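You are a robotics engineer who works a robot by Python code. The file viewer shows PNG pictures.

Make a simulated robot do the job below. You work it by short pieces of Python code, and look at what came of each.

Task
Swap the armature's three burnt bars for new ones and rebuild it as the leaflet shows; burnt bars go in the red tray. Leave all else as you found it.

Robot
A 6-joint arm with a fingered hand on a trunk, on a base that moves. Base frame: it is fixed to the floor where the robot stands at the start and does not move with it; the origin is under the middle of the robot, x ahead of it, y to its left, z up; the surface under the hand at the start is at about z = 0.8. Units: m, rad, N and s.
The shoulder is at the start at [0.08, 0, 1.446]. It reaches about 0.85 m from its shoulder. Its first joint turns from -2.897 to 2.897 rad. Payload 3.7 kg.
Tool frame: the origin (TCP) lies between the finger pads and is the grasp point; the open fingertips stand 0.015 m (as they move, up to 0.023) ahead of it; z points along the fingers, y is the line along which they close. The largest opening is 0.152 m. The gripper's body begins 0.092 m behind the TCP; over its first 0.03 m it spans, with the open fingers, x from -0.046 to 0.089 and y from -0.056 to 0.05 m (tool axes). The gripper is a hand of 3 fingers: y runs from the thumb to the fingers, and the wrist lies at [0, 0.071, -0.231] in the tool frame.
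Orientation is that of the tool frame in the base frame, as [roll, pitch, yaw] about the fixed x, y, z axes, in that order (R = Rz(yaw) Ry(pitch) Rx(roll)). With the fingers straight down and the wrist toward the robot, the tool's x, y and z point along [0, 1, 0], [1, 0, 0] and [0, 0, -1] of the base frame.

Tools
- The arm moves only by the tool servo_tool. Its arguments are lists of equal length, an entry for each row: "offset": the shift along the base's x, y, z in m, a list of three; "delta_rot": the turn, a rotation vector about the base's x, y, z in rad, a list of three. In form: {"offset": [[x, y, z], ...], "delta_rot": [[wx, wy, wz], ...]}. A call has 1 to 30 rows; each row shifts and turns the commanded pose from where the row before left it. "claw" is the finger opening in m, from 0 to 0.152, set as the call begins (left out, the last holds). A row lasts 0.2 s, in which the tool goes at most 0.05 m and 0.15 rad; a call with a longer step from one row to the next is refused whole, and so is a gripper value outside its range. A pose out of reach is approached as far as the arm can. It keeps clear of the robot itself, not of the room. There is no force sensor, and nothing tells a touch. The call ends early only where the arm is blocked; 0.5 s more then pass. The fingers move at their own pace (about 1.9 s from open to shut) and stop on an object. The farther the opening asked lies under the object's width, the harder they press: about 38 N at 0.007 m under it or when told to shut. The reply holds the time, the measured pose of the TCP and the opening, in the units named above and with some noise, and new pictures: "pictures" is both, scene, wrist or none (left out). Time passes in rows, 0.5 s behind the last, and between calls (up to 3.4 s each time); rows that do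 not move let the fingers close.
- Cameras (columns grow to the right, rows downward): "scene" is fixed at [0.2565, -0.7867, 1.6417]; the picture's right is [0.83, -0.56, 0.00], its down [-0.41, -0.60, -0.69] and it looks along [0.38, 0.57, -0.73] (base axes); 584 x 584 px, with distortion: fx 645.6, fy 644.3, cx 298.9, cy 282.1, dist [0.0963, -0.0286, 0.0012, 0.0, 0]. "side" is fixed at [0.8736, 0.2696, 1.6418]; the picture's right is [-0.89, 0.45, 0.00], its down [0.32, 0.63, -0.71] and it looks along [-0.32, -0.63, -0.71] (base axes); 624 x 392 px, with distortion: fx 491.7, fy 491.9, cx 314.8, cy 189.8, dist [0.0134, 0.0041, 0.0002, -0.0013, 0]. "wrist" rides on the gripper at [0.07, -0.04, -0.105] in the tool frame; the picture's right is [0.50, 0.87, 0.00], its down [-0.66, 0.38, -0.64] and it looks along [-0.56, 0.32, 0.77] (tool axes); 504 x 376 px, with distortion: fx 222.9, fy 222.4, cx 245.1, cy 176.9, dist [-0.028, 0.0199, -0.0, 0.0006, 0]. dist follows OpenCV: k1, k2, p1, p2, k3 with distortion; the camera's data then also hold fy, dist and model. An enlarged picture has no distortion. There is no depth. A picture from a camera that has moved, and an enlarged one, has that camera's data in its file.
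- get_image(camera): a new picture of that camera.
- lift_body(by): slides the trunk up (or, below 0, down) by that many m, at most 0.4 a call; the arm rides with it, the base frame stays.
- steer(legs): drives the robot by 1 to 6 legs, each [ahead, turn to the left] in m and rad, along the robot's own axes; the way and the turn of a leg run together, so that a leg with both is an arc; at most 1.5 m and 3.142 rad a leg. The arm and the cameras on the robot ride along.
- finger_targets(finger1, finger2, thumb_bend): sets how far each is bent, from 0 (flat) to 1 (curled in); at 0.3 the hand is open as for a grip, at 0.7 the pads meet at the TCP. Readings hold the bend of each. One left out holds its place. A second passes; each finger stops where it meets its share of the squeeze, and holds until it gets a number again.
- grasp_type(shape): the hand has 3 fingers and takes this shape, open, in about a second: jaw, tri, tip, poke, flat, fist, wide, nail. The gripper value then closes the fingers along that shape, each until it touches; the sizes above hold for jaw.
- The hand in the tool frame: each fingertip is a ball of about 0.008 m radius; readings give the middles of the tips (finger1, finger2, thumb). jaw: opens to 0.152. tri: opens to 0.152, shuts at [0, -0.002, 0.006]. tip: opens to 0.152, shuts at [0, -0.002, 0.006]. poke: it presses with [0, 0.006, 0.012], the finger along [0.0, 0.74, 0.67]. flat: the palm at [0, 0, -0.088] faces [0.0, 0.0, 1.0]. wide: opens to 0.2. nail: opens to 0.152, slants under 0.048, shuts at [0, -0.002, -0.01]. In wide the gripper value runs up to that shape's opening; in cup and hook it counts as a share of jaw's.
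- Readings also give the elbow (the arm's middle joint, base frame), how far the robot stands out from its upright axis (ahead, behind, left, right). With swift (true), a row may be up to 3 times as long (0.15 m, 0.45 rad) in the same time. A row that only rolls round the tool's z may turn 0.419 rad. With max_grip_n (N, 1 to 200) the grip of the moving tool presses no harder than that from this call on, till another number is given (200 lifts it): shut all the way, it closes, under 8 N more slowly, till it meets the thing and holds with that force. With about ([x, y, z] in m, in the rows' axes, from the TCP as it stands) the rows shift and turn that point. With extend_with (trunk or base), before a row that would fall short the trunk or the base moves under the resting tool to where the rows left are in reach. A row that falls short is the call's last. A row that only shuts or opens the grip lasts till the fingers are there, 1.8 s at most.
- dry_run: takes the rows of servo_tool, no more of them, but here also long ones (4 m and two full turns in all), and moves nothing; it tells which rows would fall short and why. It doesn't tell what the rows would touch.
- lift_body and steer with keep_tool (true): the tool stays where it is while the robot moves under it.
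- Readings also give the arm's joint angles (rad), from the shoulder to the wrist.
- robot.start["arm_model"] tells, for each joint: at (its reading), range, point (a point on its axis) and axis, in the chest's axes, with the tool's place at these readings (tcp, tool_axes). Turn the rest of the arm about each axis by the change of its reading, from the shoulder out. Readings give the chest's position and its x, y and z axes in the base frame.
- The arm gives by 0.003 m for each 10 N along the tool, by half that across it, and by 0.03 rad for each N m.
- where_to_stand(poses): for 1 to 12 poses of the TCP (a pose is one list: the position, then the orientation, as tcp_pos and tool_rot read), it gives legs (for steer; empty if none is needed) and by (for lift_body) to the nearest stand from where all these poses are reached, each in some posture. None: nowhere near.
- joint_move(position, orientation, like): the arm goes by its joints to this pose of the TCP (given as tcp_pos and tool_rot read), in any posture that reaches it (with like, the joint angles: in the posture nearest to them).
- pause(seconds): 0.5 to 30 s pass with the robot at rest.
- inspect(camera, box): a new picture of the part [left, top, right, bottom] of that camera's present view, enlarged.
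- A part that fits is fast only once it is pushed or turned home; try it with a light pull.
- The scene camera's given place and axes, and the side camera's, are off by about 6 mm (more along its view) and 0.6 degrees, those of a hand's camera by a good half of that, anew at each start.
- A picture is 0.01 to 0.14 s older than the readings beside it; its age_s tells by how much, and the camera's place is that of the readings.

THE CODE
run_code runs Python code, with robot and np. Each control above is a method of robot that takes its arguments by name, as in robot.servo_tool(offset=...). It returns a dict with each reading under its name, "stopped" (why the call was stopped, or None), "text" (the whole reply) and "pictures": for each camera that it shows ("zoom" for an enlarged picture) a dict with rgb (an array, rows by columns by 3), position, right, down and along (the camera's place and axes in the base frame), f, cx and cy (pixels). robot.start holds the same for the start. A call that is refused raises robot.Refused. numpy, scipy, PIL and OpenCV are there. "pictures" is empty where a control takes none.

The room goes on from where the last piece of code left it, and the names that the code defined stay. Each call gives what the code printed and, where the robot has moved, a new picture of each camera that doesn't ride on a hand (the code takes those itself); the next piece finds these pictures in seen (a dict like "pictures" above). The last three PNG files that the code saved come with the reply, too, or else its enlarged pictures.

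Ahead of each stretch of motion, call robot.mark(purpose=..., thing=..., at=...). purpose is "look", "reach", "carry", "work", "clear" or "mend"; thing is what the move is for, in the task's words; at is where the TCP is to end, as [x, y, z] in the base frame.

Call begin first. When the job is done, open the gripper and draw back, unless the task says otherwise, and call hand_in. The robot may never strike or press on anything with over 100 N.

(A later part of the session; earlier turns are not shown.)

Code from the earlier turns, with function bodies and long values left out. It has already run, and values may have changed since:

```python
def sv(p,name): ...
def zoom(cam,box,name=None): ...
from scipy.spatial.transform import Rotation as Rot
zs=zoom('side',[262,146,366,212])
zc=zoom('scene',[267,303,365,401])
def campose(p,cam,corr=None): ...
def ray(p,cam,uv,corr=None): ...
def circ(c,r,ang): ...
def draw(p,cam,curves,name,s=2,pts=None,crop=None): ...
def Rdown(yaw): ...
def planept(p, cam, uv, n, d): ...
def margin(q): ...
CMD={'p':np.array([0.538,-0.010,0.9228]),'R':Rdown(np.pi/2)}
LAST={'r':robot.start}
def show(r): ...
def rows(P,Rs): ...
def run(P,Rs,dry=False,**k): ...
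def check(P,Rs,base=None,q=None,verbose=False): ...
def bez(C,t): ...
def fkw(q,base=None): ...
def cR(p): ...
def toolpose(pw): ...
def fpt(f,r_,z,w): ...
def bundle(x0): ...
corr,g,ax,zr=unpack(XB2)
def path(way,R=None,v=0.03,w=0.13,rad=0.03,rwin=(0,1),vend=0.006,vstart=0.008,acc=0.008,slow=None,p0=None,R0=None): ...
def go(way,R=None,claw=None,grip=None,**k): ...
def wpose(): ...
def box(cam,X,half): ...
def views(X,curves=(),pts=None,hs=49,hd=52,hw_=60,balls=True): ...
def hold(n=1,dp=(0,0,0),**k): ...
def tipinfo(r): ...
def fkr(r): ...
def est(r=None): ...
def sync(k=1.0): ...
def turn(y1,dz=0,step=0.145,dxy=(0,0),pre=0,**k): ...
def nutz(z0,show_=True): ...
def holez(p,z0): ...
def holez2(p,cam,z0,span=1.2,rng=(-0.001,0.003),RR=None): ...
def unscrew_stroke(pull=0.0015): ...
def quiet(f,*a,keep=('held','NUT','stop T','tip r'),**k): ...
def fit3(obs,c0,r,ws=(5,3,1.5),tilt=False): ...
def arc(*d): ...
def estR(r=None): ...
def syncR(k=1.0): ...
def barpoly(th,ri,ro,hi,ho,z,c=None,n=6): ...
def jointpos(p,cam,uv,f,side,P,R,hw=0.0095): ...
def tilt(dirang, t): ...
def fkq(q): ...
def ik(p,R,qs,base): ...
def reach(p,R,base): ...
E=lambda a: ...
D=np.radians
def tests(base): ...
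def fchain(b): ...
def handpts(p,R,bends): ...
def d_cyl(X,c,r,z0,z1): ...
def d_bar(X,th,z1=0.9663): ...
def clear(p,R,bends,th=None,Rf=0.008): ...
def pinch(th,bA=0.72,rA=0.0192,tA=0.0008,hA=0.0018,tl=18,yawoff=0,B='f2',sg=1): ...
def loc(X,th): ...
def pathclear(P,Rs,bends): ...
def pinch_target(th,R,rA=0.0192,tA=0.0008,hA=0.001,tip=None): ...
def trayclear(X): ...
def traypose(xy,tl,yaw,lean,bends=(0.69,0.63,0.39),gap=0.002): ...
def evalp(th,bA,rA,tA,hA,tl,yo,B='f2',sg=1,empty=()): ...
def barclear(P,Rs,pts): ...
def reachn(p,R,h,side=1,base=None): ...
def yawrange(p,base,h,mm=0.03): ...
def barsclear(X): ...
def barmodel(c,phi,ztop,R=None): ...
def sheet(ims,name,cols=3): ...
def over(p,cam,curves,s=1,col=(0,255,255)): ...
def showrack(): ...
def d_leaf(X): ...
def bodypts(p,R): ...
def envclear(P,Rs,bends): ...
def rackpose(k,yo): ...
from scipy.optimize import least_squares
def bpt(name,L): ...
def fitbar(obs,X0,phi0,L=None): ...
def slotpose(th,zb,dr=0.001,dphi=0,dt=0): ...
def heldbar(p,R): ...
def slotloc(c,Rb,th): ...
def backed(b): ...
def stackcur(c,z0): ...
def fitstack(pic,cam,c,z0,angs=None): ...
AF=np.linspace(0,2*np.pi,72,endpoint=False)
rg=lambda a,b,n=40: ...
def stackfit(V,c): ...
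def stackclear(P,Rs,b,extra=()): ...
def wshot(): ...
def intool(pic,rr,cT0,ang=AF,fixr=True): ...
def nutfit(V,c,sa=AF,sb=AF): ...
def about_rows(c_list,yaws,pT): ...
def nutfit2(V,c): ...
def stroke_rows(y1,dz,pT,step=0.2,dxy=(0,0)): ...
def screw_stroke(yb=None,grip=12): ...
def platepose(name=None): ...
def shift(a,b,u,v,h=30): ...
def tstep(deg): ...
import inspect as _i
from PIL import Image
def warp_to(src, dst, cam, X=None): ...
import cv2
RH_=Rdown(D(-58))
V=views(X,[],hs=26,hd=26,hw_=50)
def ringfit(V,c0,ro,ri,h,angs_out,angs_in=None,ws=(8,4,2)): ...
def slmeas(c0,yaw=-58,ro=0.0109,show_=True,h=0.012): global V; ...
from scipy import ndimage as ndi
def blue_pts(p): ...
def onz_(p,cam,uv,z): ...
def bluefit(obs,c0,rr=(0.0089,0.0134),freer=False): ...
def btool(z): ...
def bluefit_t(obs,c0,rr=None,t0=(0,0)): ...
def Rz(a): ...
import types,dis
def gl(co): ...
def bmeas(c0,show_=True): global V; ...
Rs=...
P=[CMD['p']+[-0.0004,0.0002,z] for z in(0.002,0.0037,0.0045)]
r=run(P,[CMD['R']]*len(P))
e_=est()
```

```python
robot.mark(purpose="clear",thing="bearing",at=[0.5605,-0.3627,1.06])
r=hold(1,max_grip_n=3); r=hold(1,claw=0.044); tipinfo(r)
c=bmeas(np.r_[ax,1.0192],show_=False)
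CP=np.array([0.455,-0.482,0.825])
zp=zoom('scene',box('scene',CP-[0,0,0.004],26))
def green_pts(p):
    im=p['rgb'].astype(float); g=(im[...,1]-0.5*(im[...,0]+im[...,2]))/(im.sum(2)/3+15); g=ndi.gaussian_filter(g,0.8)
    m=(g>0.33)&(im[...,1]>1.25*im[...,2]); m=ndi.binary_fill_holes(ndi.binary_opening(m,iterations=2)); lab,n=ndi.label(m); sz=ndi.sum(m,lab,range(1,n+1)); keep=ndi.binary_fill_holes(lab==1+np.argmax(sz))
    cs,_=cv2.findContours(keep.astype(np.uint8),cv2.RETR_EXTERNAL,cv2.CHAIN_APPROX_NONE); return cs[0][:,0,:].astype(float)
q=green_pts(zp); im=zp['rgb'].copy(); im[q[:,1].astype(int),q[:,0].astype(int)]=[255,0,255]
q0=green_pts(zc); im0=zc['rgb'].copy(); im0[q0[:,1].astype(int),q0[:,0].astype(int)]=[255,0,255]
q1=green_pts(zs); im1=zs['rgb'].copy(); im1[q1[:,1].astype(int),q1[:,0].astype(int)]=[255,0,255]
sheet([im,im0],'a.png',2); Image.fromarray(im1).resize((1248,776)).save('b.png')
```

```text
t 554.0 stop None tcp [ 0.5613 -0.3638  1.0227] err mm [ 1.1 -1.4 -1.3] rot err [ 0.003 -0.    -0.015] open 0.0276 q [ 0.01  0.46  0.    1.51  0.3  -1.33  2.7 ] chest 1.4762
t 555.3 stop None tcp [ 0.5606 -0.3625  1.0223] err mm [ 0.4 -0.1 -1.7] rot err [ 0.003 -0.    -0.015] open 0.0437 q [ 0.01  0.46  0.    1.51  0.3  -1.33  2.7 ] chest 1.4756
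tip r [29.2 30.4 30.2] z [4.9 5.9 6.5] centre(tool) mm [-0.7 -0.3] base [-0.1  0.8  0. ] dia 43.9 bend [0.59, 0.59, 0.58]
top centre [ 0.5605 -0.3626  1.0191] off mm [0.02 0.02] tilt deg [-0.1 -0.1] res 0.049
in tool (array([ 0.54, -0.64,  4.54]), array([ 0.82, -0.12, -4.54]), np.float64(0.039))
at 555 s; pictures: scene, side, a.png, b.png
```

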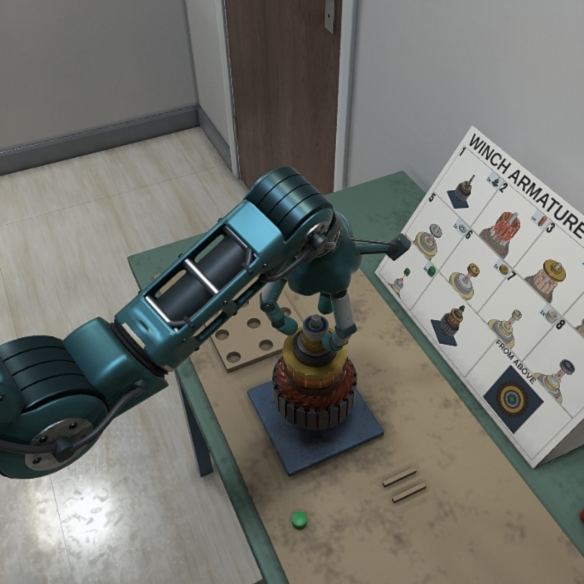

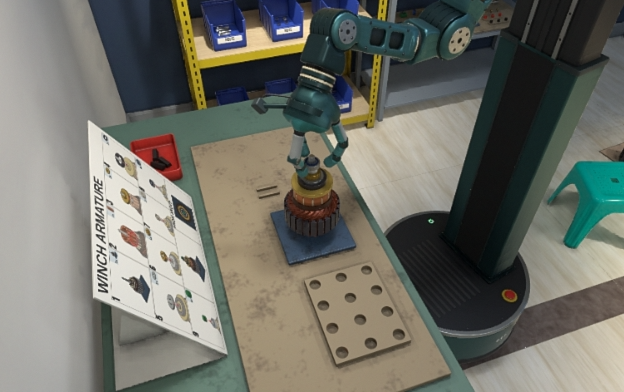

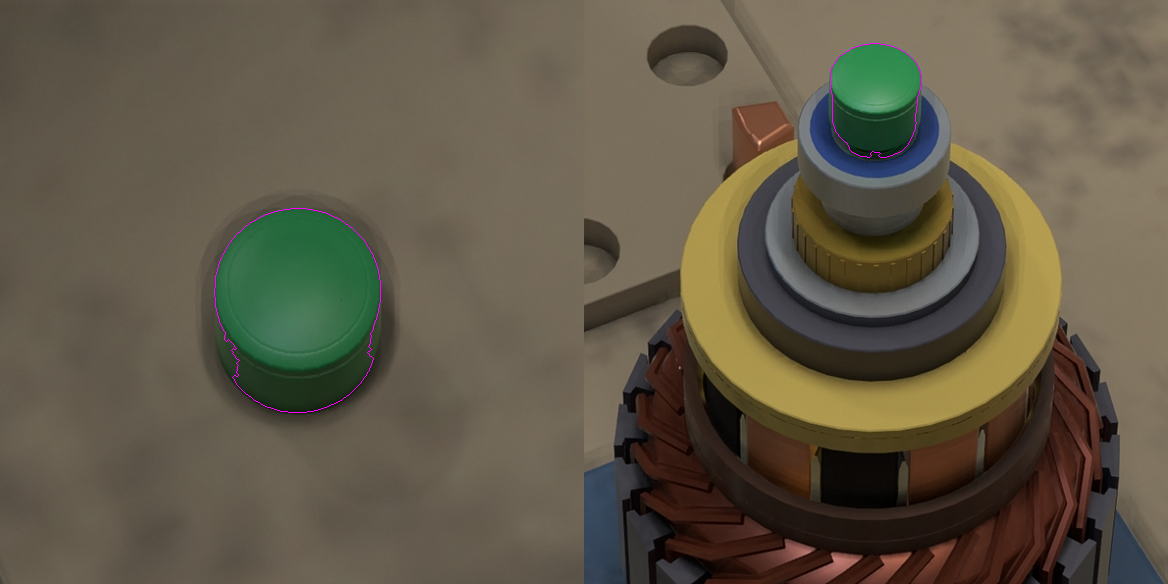

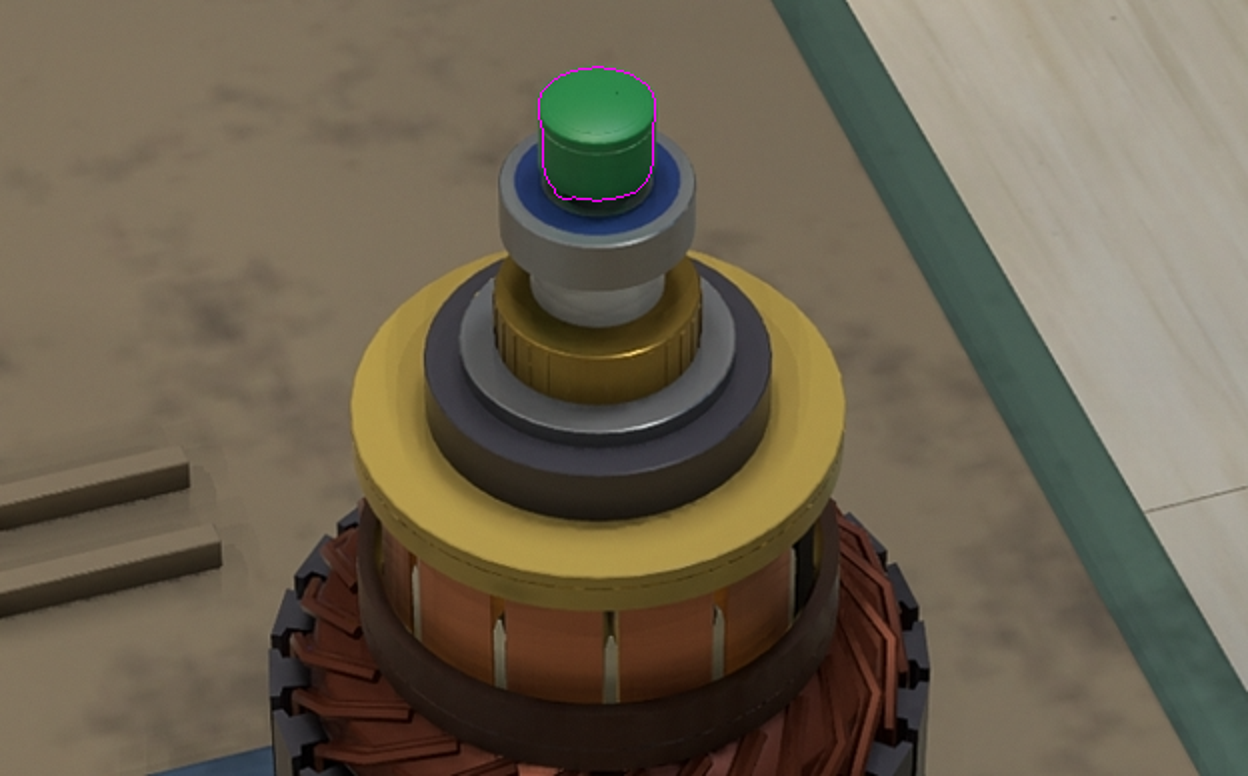

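```python
Cc,_=campose(zp,'scene'); a0=np.degrees(np.arctan2(Cc[1]-CP[1],Cc[0]-CP[0])); print(a0)
X=onz_(zp,'scene',q,0.8133); an=(np.degrees(np.arctan2(X[:,1]-CP[1],X[:,0]-CP[0]))-a0+180)%360-180
def cf(X):
    f=lambda x:(np.linalg.norm(X[:,:2]-x[:2],axis=1)-x[2])*1e3
    s=least_squares(f,[*X[:,:2].mean(0),0.009],loss='cauchy',f_scale=0.1,x_scale=1e-3); return s.x
print('bottom',cf(X[abs(an)<45]))
for zt in(0.823,0.824,0.825,0.826):
    X=onz_(zp,'scene',q,zt); print(zt,cf(X[abs(an)>100]))
# as found: far top rim in both cameras
def caprim(obs,c0,r=0.00955,wid=80,gaps=None):
    Q=[]
    for p,cam in obs:
        C,d=ray(p,cam,green_pts(p)); X=C+d*((c0[2]-C[2])/d[:,2])[:,None]
        a0=np.arctan2(C[1]-c0[1],C[0]-c0[0]); aw=np.degrees(np.arctan2(X[:,1]-c0[1],X[:,0]-c0[0])); an=(aw-np.degrees(a0)+180)%360-180
        m=abs(an)>180-wid
        if gaps is not None: m&=np.min([abs((aw-g+180)%360-180) for g in gaps],0)<24
        Q.append((C,d[m]))
    def f(x):
        return np.concatenate([(np.linalg.norm((C+d*((x[2]-C[2])/d[:,2])[:,None])[:,:2]-x[:2],axis=1)-r)*1e3 for C,d in Q])
    x=np.array(c0,float)
    for fs in(1,0.3,0.1): x=least_squares(f,x,loss='cauchy',f_scale=fs,x_scale=1e-3).x
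    return x,round(np.median(abs(f(x))),3),[len(d) for C,d in Q]
print('as found',caprim([(zc,'scene'),(zs,'side')],[*ax,1.034]))
```

```text
-123.50248489239586
bottom [ 0.4547 -0.4831  0.0091]
0.823 [ 0.4553 -0.4822  0.0095]
0.824 [ 0.455  -0.4825  0.0094]
0.825 [ 0.4548 -0.4829  0.0094]
0.826 [ 0.4545 -0.4833  0.0094]
as found (array([ 0.5605, -0.3627,  1.0348]), np.float64(0.09), [108, 68])
at 555 s; pictures: none, as the robot has not moved
```

```python
CP=np.array([0.4547,-0.4830,0.8253])
def armclear(P,Rs,b):
    o={'fing':1,'body':1}
    for p,R in zip(P,Rs):
        H=np.concatenate(handpts(p,R,(b,)*3)); B,rr=bodypts(p,R)
        for r_,zt in((0.066,0.935),(0.0415,0.9695),(0.029,0.981),(0.017,1.0192),(0.006,1.032)):
            o['fing']=min(o['fing'],(d_cyl(H,ax,r_,0.8,zt)-0.009).min()); o['body']=min(o['body'],(d_cyl(B,ax,r_,0.8,zt)-rr).min())
    return {k:round(v*1e3) for k,v in o.items()}
RC_=Rdown(D(-62))
P,Rs=path([[ax[0]-0.0003,ax[1]+0.0003,1.075],[CP[0],CP[1],1.055],[CP[0],CP[1],0.848]],RC_,v=0.042,rad=[0.022,0.075],rwin=(0.15,0.8),slow=(0.015,0.02,0.02,0.016))
check(P,Rs); print(armclear(P,Rs,0.59)); cl=armclear(P[3:],Rs[3:],0.59); print(cl); print(np.round(P,3))
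if min(cl.values())>15:
    robot.mark(purpose="reach",thing="green cap",at=[CP[0],CP[1],0.828])
    r=run(P,Rs); tipinfo(r); print(est())
    zw=zoom('wrist',box('wrist',CP,60),'c.png'); zp=zoom('scene',box('scene',CP,40),'a.png')
    draw(zw,'wrist',[circ(CP,0.0095,AF),circ([CP[0],CP[1],0.8133],0.0091,AF)],'c.png',2)
```

```text
Traceback (most recent call last):
  File "code215", line 11, in <module>
    check(P,Rs); print(armclear(P,Rs,0.59)); cl=armclear(P[3:],Rs[3:],0.59); print(cl); print(np.round(P,3))
    ~~~~~^^^^^^
  File "code19", line 23, in check
    q,e=ik(p,R,q,base); m,j=margin(q); out.append((m,j,e,q[3]))
        ~~^^^^^^^^^^^^
  File "code61", line 16, in ik
    a,b,Ps,As=fkq(q); e=np.r_[pl-a,0.3*cv2.Rodrigues(Rl@b.T)[0].ravel()]
              ~~~^^^
  File "code61", line 9, in fkq
    Ps.append(R@PT[i]+t); As.append(R@AXn[i]); Ri=cv2.Rodrigues(AXn[i]*(q[i]-q0[i]))[0]
                                                                ~~~~~~^^~~~~~~~~~~~
ValueError: operands could not be broadcast together with shapes (3,) (2,)
at 555 s; pictures: none, as the robot has not moved
```

```python
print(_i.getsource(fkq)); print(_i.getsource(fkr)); am=robot.start['arm_model']; print(am)
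mine=set('q q1 im im0 im1 Cc a0 an cf zt CP zp cl RC_ am'.split())
for nme,fn in list(globals().items()):
    if isinstance(fn,types.FunctionType) and fn.__globals__ is globals():
        o=gl(fn.__code__)
        if o&(mine|{'q0'}): print(nme,o&(mine|{'q0'}))
```

```text
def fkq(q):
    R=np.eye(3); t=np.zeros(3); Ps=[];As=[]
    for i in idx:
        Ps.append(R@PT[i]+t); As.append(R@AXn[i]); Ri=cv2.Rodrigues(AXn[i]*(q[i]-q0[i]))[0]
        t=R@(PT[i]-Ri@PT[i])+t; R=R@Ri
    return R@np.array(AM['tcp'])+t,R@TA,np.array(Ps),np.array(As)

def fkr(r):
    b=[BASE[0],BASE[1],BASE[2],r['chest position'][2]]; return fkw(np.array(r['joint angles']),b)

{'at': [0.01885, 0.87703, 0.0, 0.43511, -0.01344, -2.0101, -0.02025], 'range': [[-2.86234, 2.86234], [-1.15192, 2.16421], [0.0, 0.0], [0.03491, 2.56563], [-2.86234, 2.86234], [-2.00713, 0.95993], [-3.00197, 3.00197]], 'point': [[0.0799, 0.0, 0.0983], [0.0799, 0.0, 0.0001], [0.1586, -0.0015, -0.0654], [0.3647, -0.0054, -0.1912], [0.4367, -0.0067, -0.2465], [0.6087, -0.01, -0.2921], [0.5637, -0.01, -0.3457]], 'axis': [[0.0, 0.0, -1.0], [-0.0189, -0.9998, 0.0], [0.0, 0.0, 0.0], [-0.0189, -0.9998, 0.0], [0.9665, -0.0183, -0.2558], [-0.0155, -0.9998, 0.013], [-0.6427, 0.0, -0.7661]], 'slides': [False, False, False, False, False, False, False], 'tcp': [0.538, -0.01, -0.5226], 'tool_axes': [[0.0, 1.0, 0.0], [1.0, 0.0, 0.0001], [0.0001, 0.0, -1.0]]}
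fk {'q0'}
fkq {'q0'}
at 555 s; pictures: none, as the robot has not moved
```

```python
q0=np.array(am['at']); print(fkr(LAST['r'])[0],LAST['r']['tcp_pos'])
check(P,Rs); print(armclear(P,Rs,0.59)); cl=armclear(P[3:],Rs[3:],0.59); print(cl); print(np.round(P,3))
if min(cl.values())>15 and np.linalg.norm(fkr(LAST['r'])[0]-LAST['r']['tcp_pos'])<0.004:
    robot.mark(purpose="reach",thing="green cap",at=[CP[0],CP[1],0.828])
    r=run(P,Rs); tipinfo(r); print(est())
    zw=zoom('wrist',box('wrist',CP,60)); zp=zoom('scene',box('scene',CP,40),'a.png')
    draw(zw,'wrist',[circ(CP,0.0095,AF),circ([CP[0],CP[1],0.8133],0.0091,AF)],'c.png',2)
```

```text
[ 0.5602 -0.3628  1.0235] [0.5606, -0.3625, 1.0223]
rows 14 min margin 0.278 joint 7 row 2, max err 0.0000, min elbow 1.31 end q [ 0.33  0.14  0.    1.31  0.55 -0.98  2.21]
{'fing': 7, 'body': 47}
{'fing': 25, 'body': 47}
[[ 0.56  -0.362  1.035]
 [ 0.56  -0.362  1.053]
 [ 0.552 -0.372  1.072]
 [ 0.531 -0.395  1.07 ]
 [ 0.506 -0.424  1.065]
 [ 0.482 -0.452  1.055]
 [ 0.463 -0.474  1.029]
 [ 0.455 -0.483  0.992]
 [ 0.455 -0.483  0.953]
 [ 0.455 -0.483  0.919]
 [ 0.455 -0.483  0.892]
 [ 0.455 -0.483  0.872]
 [ 0.455 -0.483  0.857]
 [ 0.455 -0.483  0.848]]
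t 558.5 stop None tcp [ 0.4553 -0.4837  0.8486] err mm [ 0.6 -0.7  0.6] rot err [-0.004  0.003 -0.014] open 0.0441 q [ 0.33  0.15  0.    1.31  0.54 -0.97  2.22] chest 1.4756
tip r [29.2 30.4 31.2] z [4.9 5.9 5.7] centre(tool) mm [-0.7 -0.9] base [ 0.5  1.1 -0. ] dia 44.6 bend [0.59, 0.59, 0.58]
[ 0.4558 -0.484   0.8482]
at 558 s; pictures: scene, side, a.png, c.png
```

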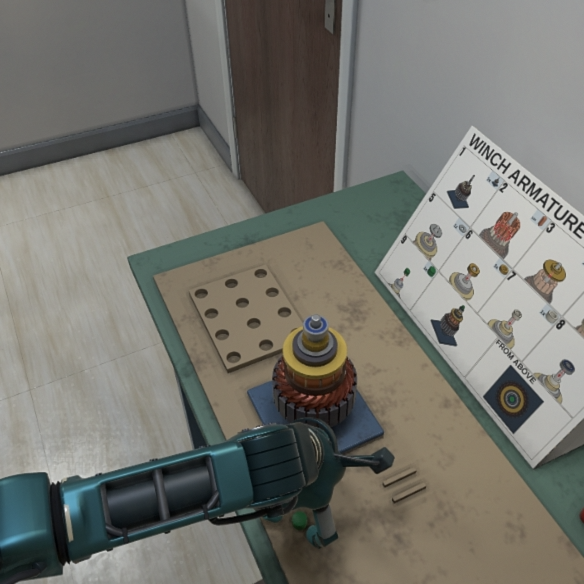

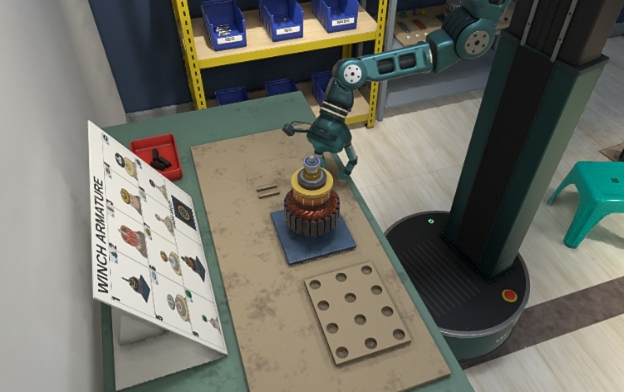

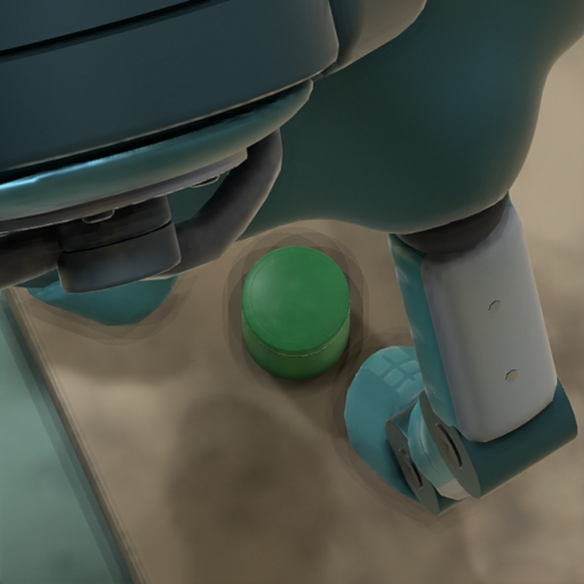

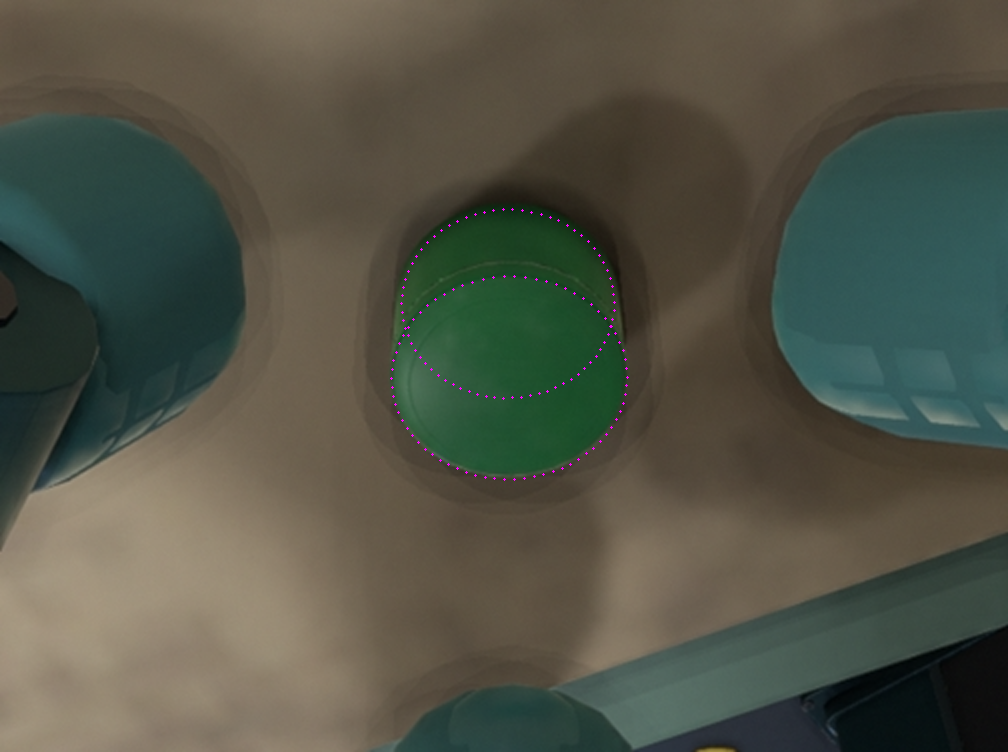

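```python
sync(0.6)
P,Rs=path([[CP[0],CP[1],0.8280]],v=0.01,vend=0.0025,acc=0.004)
r=run(P,Rs,claw=0.03); tipinfo(r); print(est())
WB=box('wrist',CP,50); zw=zoom('wrist',WB,'c.png'); zp=zoom('scene',box('scene',CP,40),'a.png')
def captool(z,gaps=None):
    pz_,Rz_=toolpose(z); C,d=ray(z,'wrist',green_pts(z)); c0=pz_+Rz_@[0,0,0.003]
    yaw=np.degrees(Rot.from_matrix(Rz_).as_euler('xyz')[2])
    def f(x,ret=False):
        o=[]
        X=C+d*((x[2]-C[2])/d[:,2])[:,None]; an=(np.degrees(np.arctan2(X[:,1]-x[1],X[:,0]-x[0]))-yaw-30+180)%360-180
        top=(np.linalg.norm(X[:,:2]-x[:2],axis=1)-0.00955)*1e3
        Xb=C+d*((x[2]-0.012-C[2])/d[:,2])[:,None]; bot=(np.linalg.norm(Xb[:,:2]-x[:2],axis=1)-0.0092)*1e3
        return np.minimum(top,bot)
    x=c0.copy()
    for fs in(1,0.3,0.1): x=least_squares(f,x,loss='cauchy',f_scale=fs,x_scale=1e-3).x
    return (Rz_.T@(x-pz_)*1e3).round(2),((x-pz_)*1e3).round(2),round(np.median(abs(f(x))),3)
print(captool(zw))
```

```text
sync mm [ 0.6 -0.6  0.1]
t 559.5 stop None tcp [ 0.4543 -0.4834  0.8282] err mm [-0.4 -0.4  0.2] rot err [-0.004  0.003 -0.014] open 0.0317 q [ 0.33  0.16  0.    1.21  0.57 -0.9   2.17] chest 1.4756
tip r [21.  23.5 22.1] z [4.9 5.  4.5] centre(tool) mm [-1.5  0.1] base [-0.7  1.3 -0. ] dia 28.5 bend [0.63, 0.62, 0.62]
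[ 0.4542 -0.4832  0.8282]
(array([ 0.21, -0.44,  3.39]), array([ 0.48,  0.02, -3.39]), np.float64(0.08))
at 559 s; pictures: scene, side, c.png, a.png
```

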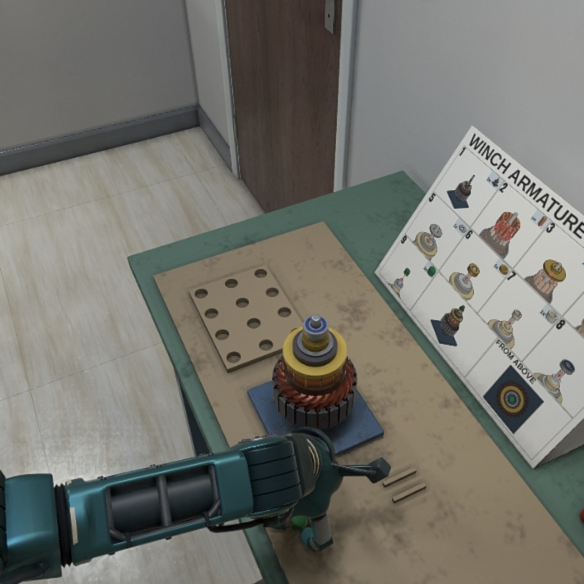

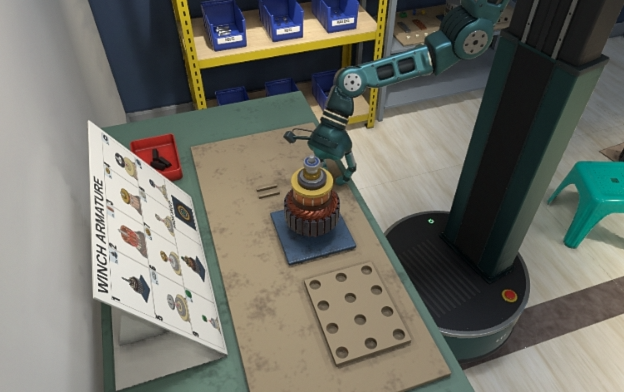

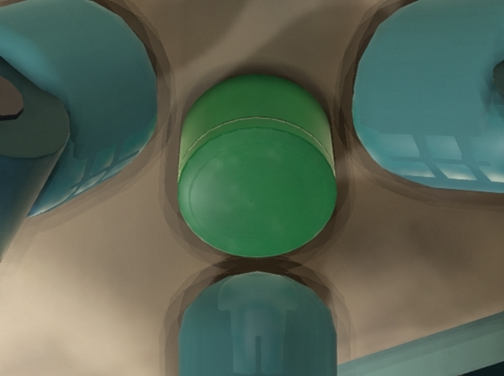

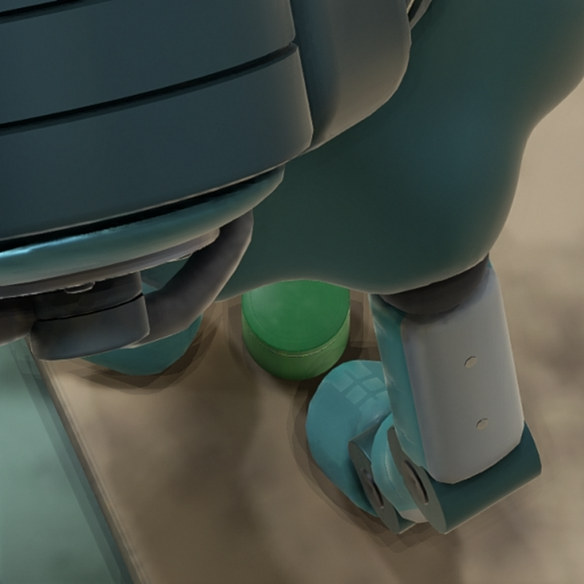

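```python
r=hold(2,dp=(0.0005,-0.0003,-0.0013),claw=0.0,max_grip_n=8); tipinfo(r); print(est())
Z0=zoom('wrist',WB); print(captool(Z0))
robot.mark(purpose="carry",thing="green cap",at=[0.5605,-0.3627,1.038])
P,Rs=path([CMD['p']+[0,0,0.03]],v=0.012,vstart=0.003,vend=0.01,acc=0.004)
r=run(P,Rs); tipinfo(r); print(est())
Z1=zoom('wrist',WB); print(captool(Z1)); sheet([Z0['rgb'],Z1['rgb']],'c.png',2)
```

```text
t 560.4 stop None tcp [ 0.455  -0.4827  0.8277] err mm [-0.2  0.6  1. ] rot err [-0.003  0.001 -0.014] open 0.0117 q [ 0.33  0.16  0.    1.21  0.57 -0.9   2.17] chest 1.4757
tip r [16.5 17.7 14.7] z [7.5 6.8 7.4] centre(tool) mm [-0.6  1.6] base [-1.7 -0.2  0. ] dia 16.7 bend [0.65, 0.65, 0.67]
[ 0.4541 -0.4827  0.8283]
(array([-0.31,  0.59,  3.92]), array([-0.68,  0.01, -3.92]), np.float64(0.238))
t 561.8 stop None tcp [ 0.4535 -0.4841  0.857 ] err mm [-1.7 -0.8  0.3] rot err [-0.004  0.003 -0.014] open 0.0152 q [ 0.33  0.14  0.    1.36  0.52 -1.    2.24] chest 1.477
tip r [15.2 16.5 15.2] z [5.3 5.6 6.1] centre(tool) mm [-0.7  0.4] base [-0.7  0.4  0. ] dia 15.3 bend [0.67, 0.66, 0.66]
[ 0.4538 -0.4834  0.8575]
(array([-0.98,  0.64,  2.97]), array([-1.03,  0.58, -2.96]), np.float64(0.44))
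at 562 s; pictures: scene, side, c.png
```

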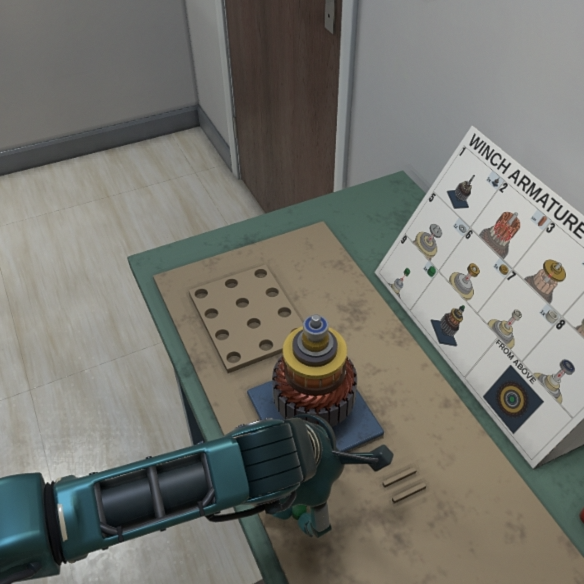

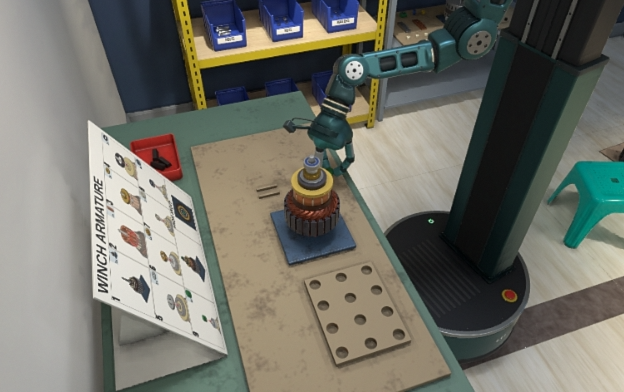

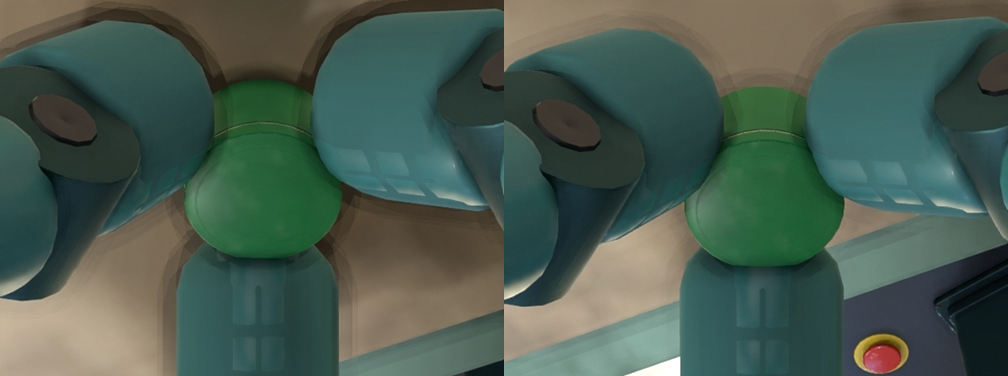

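```python
hov=np.array([ax[0]+0.0004,ax[1]+0.0002,1.053])
P,Rs=path([[CP[0],CP[1],1.065],[hov[0],hov[1],1.08],hov],RH_,v=0.038,rad=[0.075,0.022],rwin=(0.15,0.85),slow=(0.0,0.02,0.02,0.012),vstart=0.012,vend=0.004,acc=0.007)
check(P,Rs); print(armclear(P,Rs,0.66))
r=run(P,Rs); tipinfo(r); e_=est(); print(e_)
def cmeas(c0,show_=True):
    global V
    X=np.array([*ax,c0[2]-0.008]); V={cam:zoom(cam,box(cam,X,26)) for cam in('scene','side')}
    yaw=-58; GS=[yaw+30,yaw+150,yaw-90]; Q=[]
    for cam in('scene','side'):
        C,d=ray(V[cam],cam,green_pts(V[cam])); Q.append((C,d))
    def f(x):
        o=[]; n=np.array([x[3],x[4],1]); n/=np.linalg.norm(n)
        for C,d in Q:
            rs=[]
            for dz,rr in((0,0.00955),(-0.006,0.0093),(-0.012,0.0092)):
                cc=x[:3]+n*dz; Xp=C+d*(((cc-C)@n)/(d@n))[:,None]; rs.append((np.linalg.norm(Xp-cc,axis=1)-rr)*1e3)
            o.append(np.min(rs,0))
        return np.r_[np.concatenate(o),x[3:]*10]
    x=np.r_[c0,0,0]
    for fs in(0.6,0.25,0.1): x=least_squares(f,x,loss='cauchy',f_scale=fs,x_scale=[1e-3]*3+[0.05]*2).x
    c=x[:3]; n=np.array([x[3],x[4],1]); cb=c-0.012*n
    print('rim centre',c,'off mm',((c[:2]-ax)*1e3).round(2),'bottom off',((cb[:2]-ax)*1e3).round(2),'tilt',np.degrees(x[3:]).round(1),'res',round(np.median(abs(f(x))),2))
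    V['wrist']=zoom('wrist',WB); print('in tool',captool(V['wrist']))
    if show_:
        for cam,nm,s in(('scene','a.png',1.4),('side','b.png',1.5)):
            draw(V[cam],cam,[circ(c,0.00955,AF),circ(cb,0.0092,AF)],nm,s)
        sv(V['wrist'],'c.png')
    return c
c=cmeas(e_+[-0.0008,0.0004,-0.0028])
```

```text
rows 14 min margin 0.272 joint 7 row 11, max err 0.0000, min elbow 1.42 end q [ 0.01  0.49  0.    1.57  0.31 -1.43  2.71]
{'fing': 9, 'body': 55}
t 564.9 stop None tcp [ 0.5603 -0.3602  1.0519] err mm [-0.6  2.3 -1.1] rot err [ 0.002  0.003 -0.013] open 0.0152 q [ 0.    0.49  0.    1.57  0.3  -1.42  2.73] chest 1.477
tip r [14.3 15.6 15.2] z [6.8 5.1 6.1] centre(tool) mm [-0.8 -0.2] base [-0.2  0.8  0. ] dia 14.1 bend [0.67, 0.67, 0.66]
[ 0.5612 -0.3607  1.053 ]
rim centre [ 0.5606 -0.3612  1.0513] off mm [0.09 1.5 ] bottom off [0.33 1.89] tilt [-1.2 -1.8] res 0.47
in tool (array([-0.91,  0.48,  2.77]), array([-0.89,  0.53, -2.77]), np.float64(0.625))
at 565 s; pictures: scene, side, a.png, b.png, c.png
```

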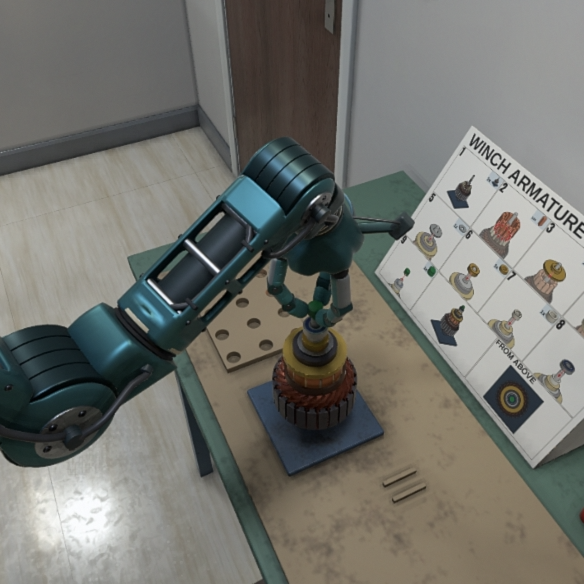

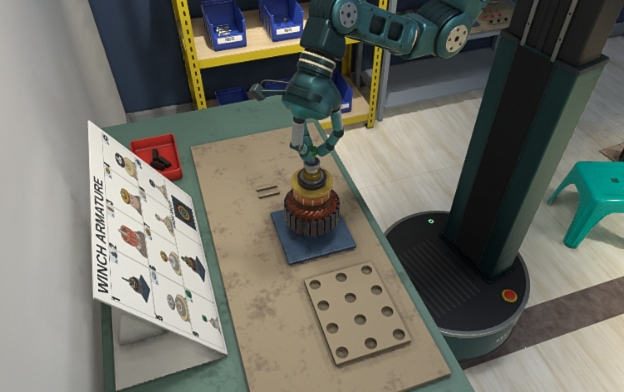

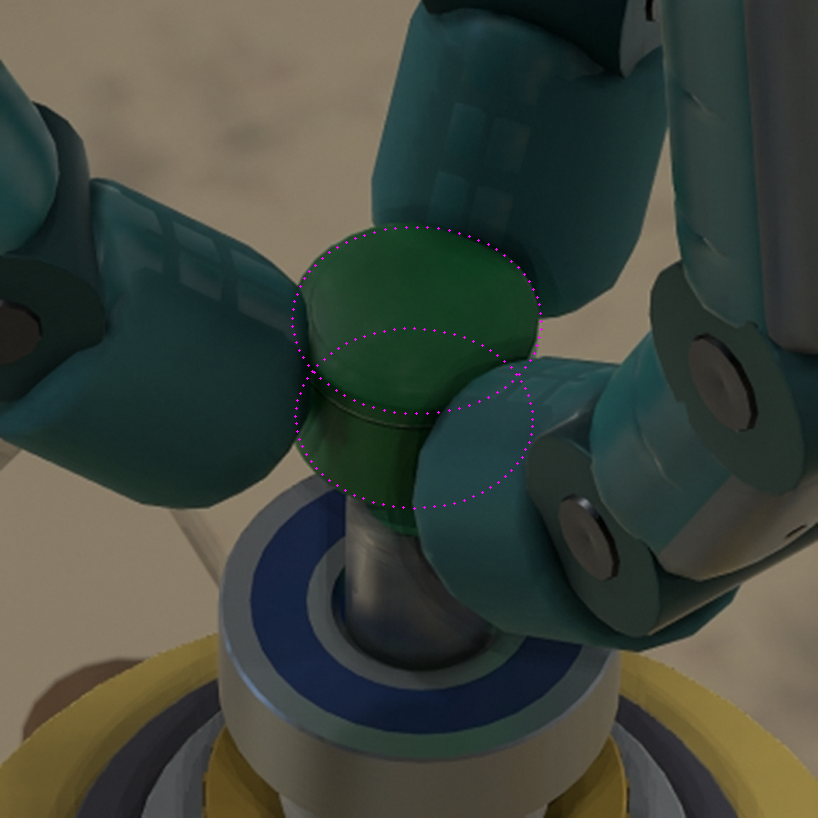

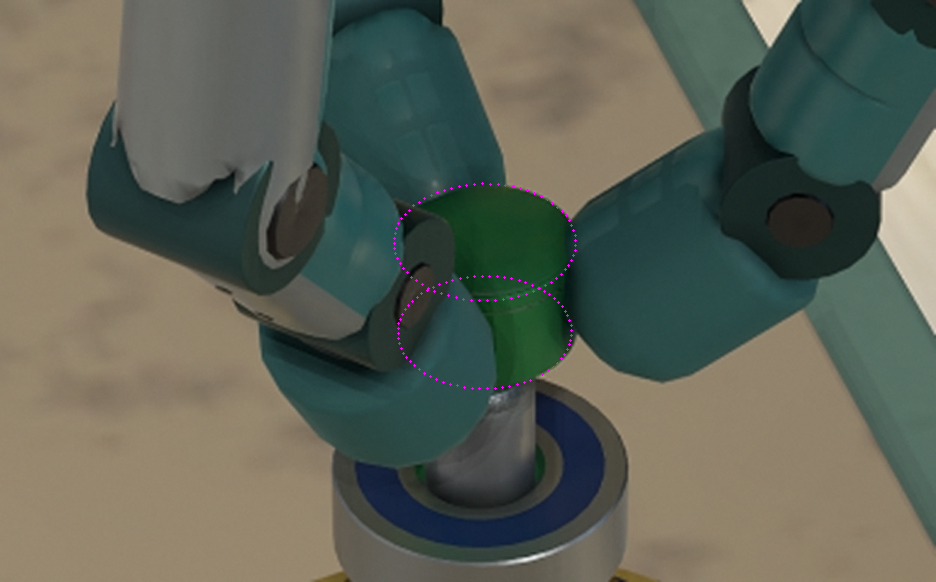

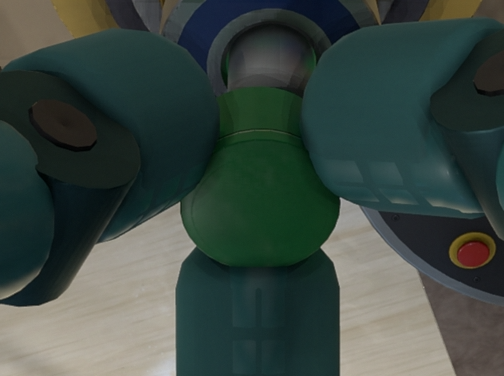

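```python
d=np.array([-0.0001,-0.0015,-0.005])
r=run([CMD['p']+d*f for f in(0.5,0.9,1)],[CMD['R']]*3); e_=est(); print(e_)
c=cmeas(c+d)
def bright(p,g=1.9): 
    z_=dict(p); z_['rgb']=np.clip(255*(p['rgb']/255.)**0.8*g*0.8,0,255).astype(np.uint8); return z_
for cam,nm,s in(('scene','a.png',1.6),('side','b.png',1.8)):
    draw(bright(V[cam]),cam,[circ(c,0.00955,AF[::2]),circ(c-[0,0,0.012],0.0092,AF[::2])],nm,s)
```

```text
t 565.9 stop None tcp [ 0.5614 -0.3623  1.0475] err mm [ 0.6  1.7 -0.5] rot err [ 0.002  0.001 -0.013] open 0.0155 q [ 0.01  0.48  0.    1.56  0.3  -1.41  2.72] chest 1.477
[ 0.5615 -0.3618  1.0487]
rim centre [ 0.5607 -0.3621  1.0463] off mm [0.16 0.56] bottom off [0.39 0.61] tilt [-1.1 -0.2] res 0.39
in tool (array([-1.08,  0.38,  2.5 ]), array([-0.89,  0.73, -2.5 ]), np.float64(0.674))
at 566 s; pictures: scene, side, c.png, a.png, b.png
```

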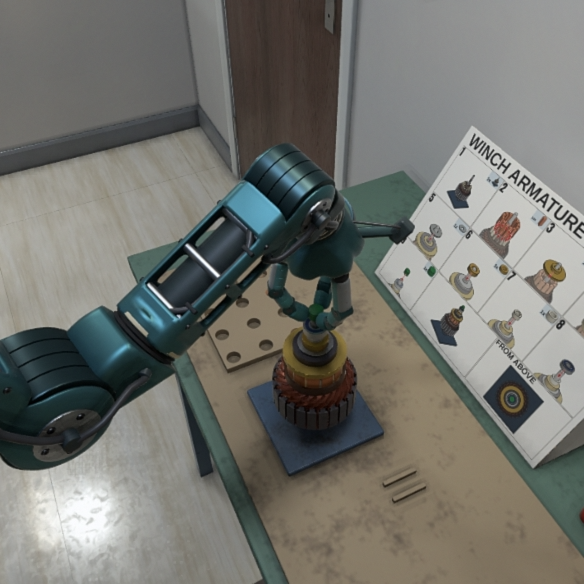

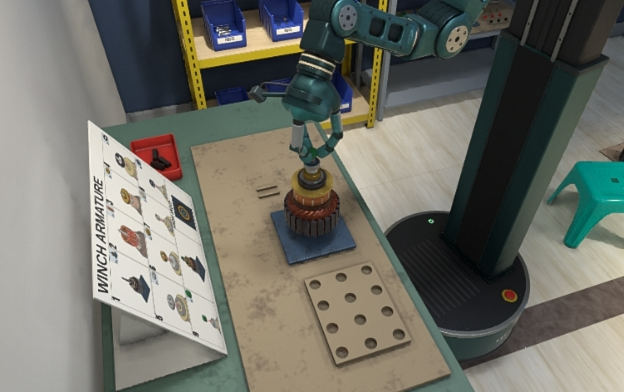

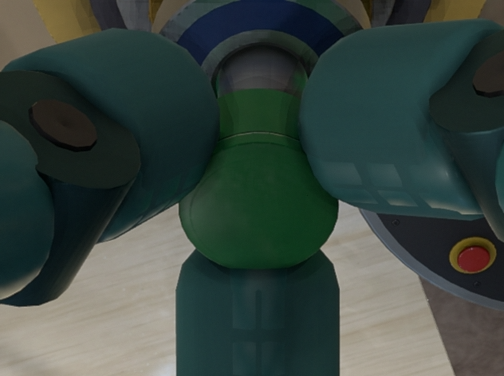

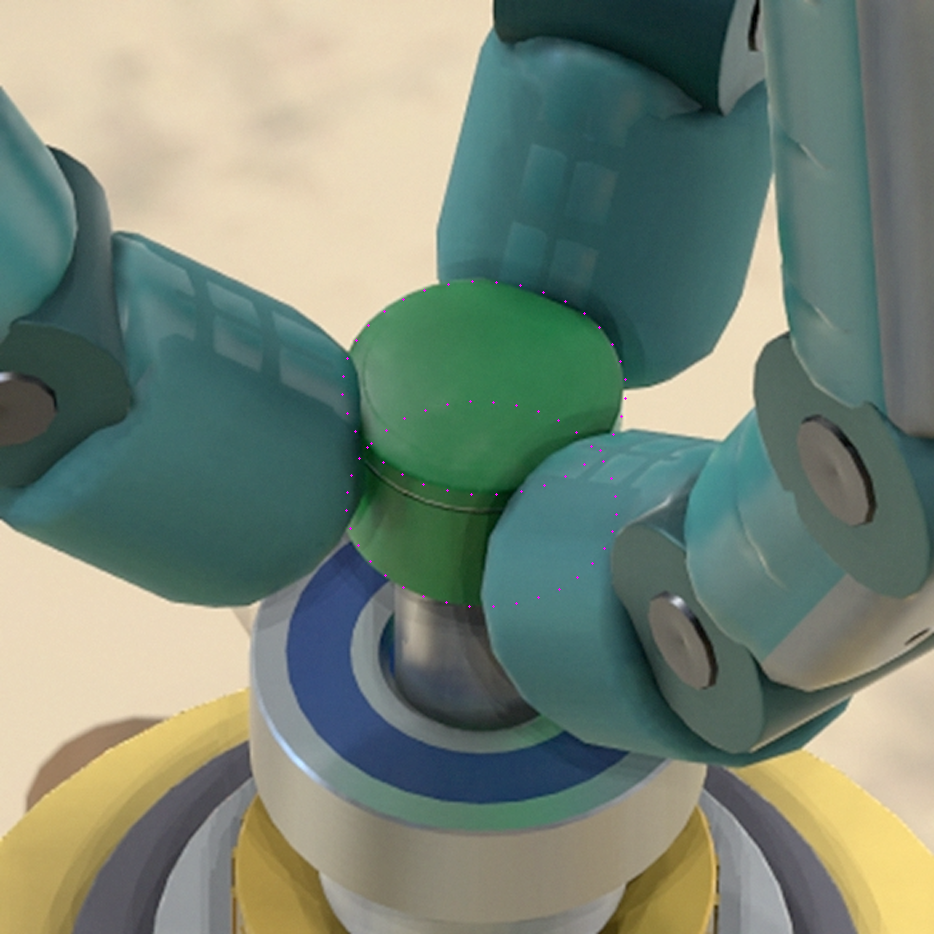

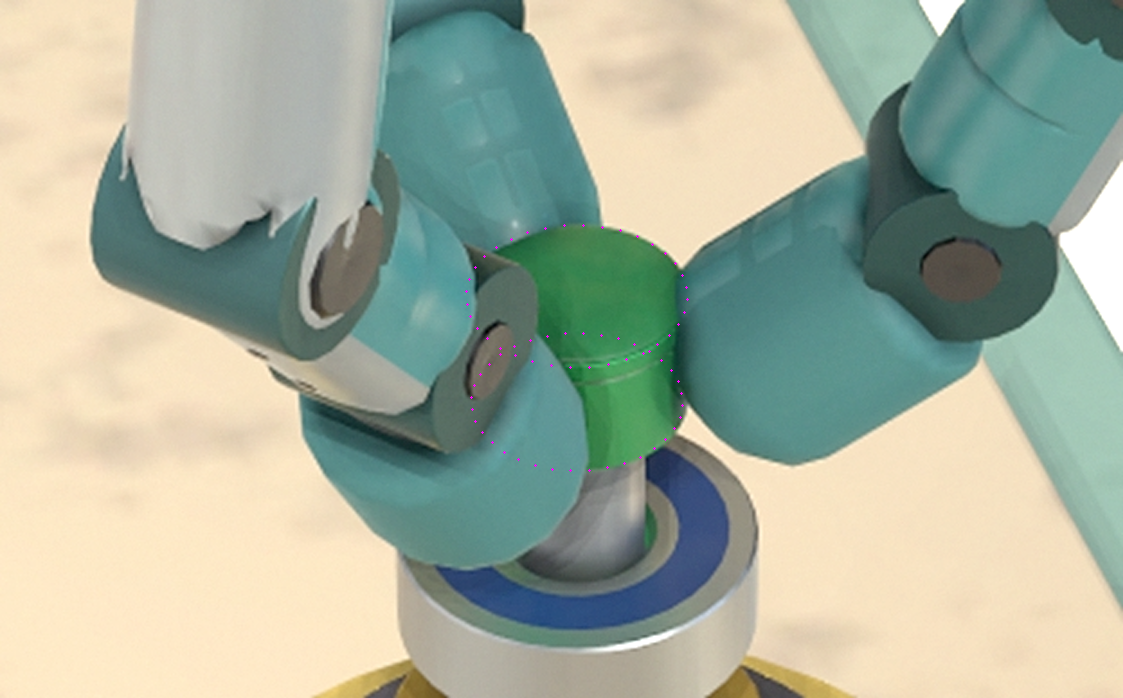

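```python
dxy=np.array([-0.0001,-0.0005,0])
P=[CMD['p']+dxy+[0,0,-z] for z in(0.001,0.0025,0.004,0.0058,0.008)]
r=run(P,[CMD['R']]*len(P)); tipinfo(r); e_=est(); print(e_)
def cshow(c):
    for cam,nm,s in(('scene','a.png',1.4),('side','b.png',1.5)):
        draw(bright(V[cam],1.6),cam,[circ(c,0.00955,AF[::2]),circ(c-[0,0,0.012],0.0092,AF[::2])],nm,s)
c=cmeas(np.r_[ax,e_[2]-0.0024]); cshow(c)
```

```text
t 567.4 stop None tcp [ 0.5598 -0.3641  1.0406] err mm [-0.9  0.4  0.6] rot err [ 0.003  0.001 -0.013] open 0.0155 q [ 0.01  0.48  0.    1.54  0.3  -1.39  2.71] chest 1.477
tip r [14.7 17.  15.2] z [5.  6.7 6.1] centre(tool) mm [-1.3  0.4] base [-1.   0.9  0. ] dia 15.4 bend [0.67, 0.66, 0.66]
[ 0.5606 -0.3638  1.041 ]
rim centre [ 0.56   -0.3633  1.0384] off mm [-0.54 -0.65] bottom off [ 0.12 -0.3 ] tilt [-3.2 -1.7] res 0.37
in tool (array([-0.65, -0.18,  1.69]), array([-0.19,  0.66, -1.69]), np.float64(1.501))
at 567 s; pictures: scene, side, c.png, a.png, b.png
```

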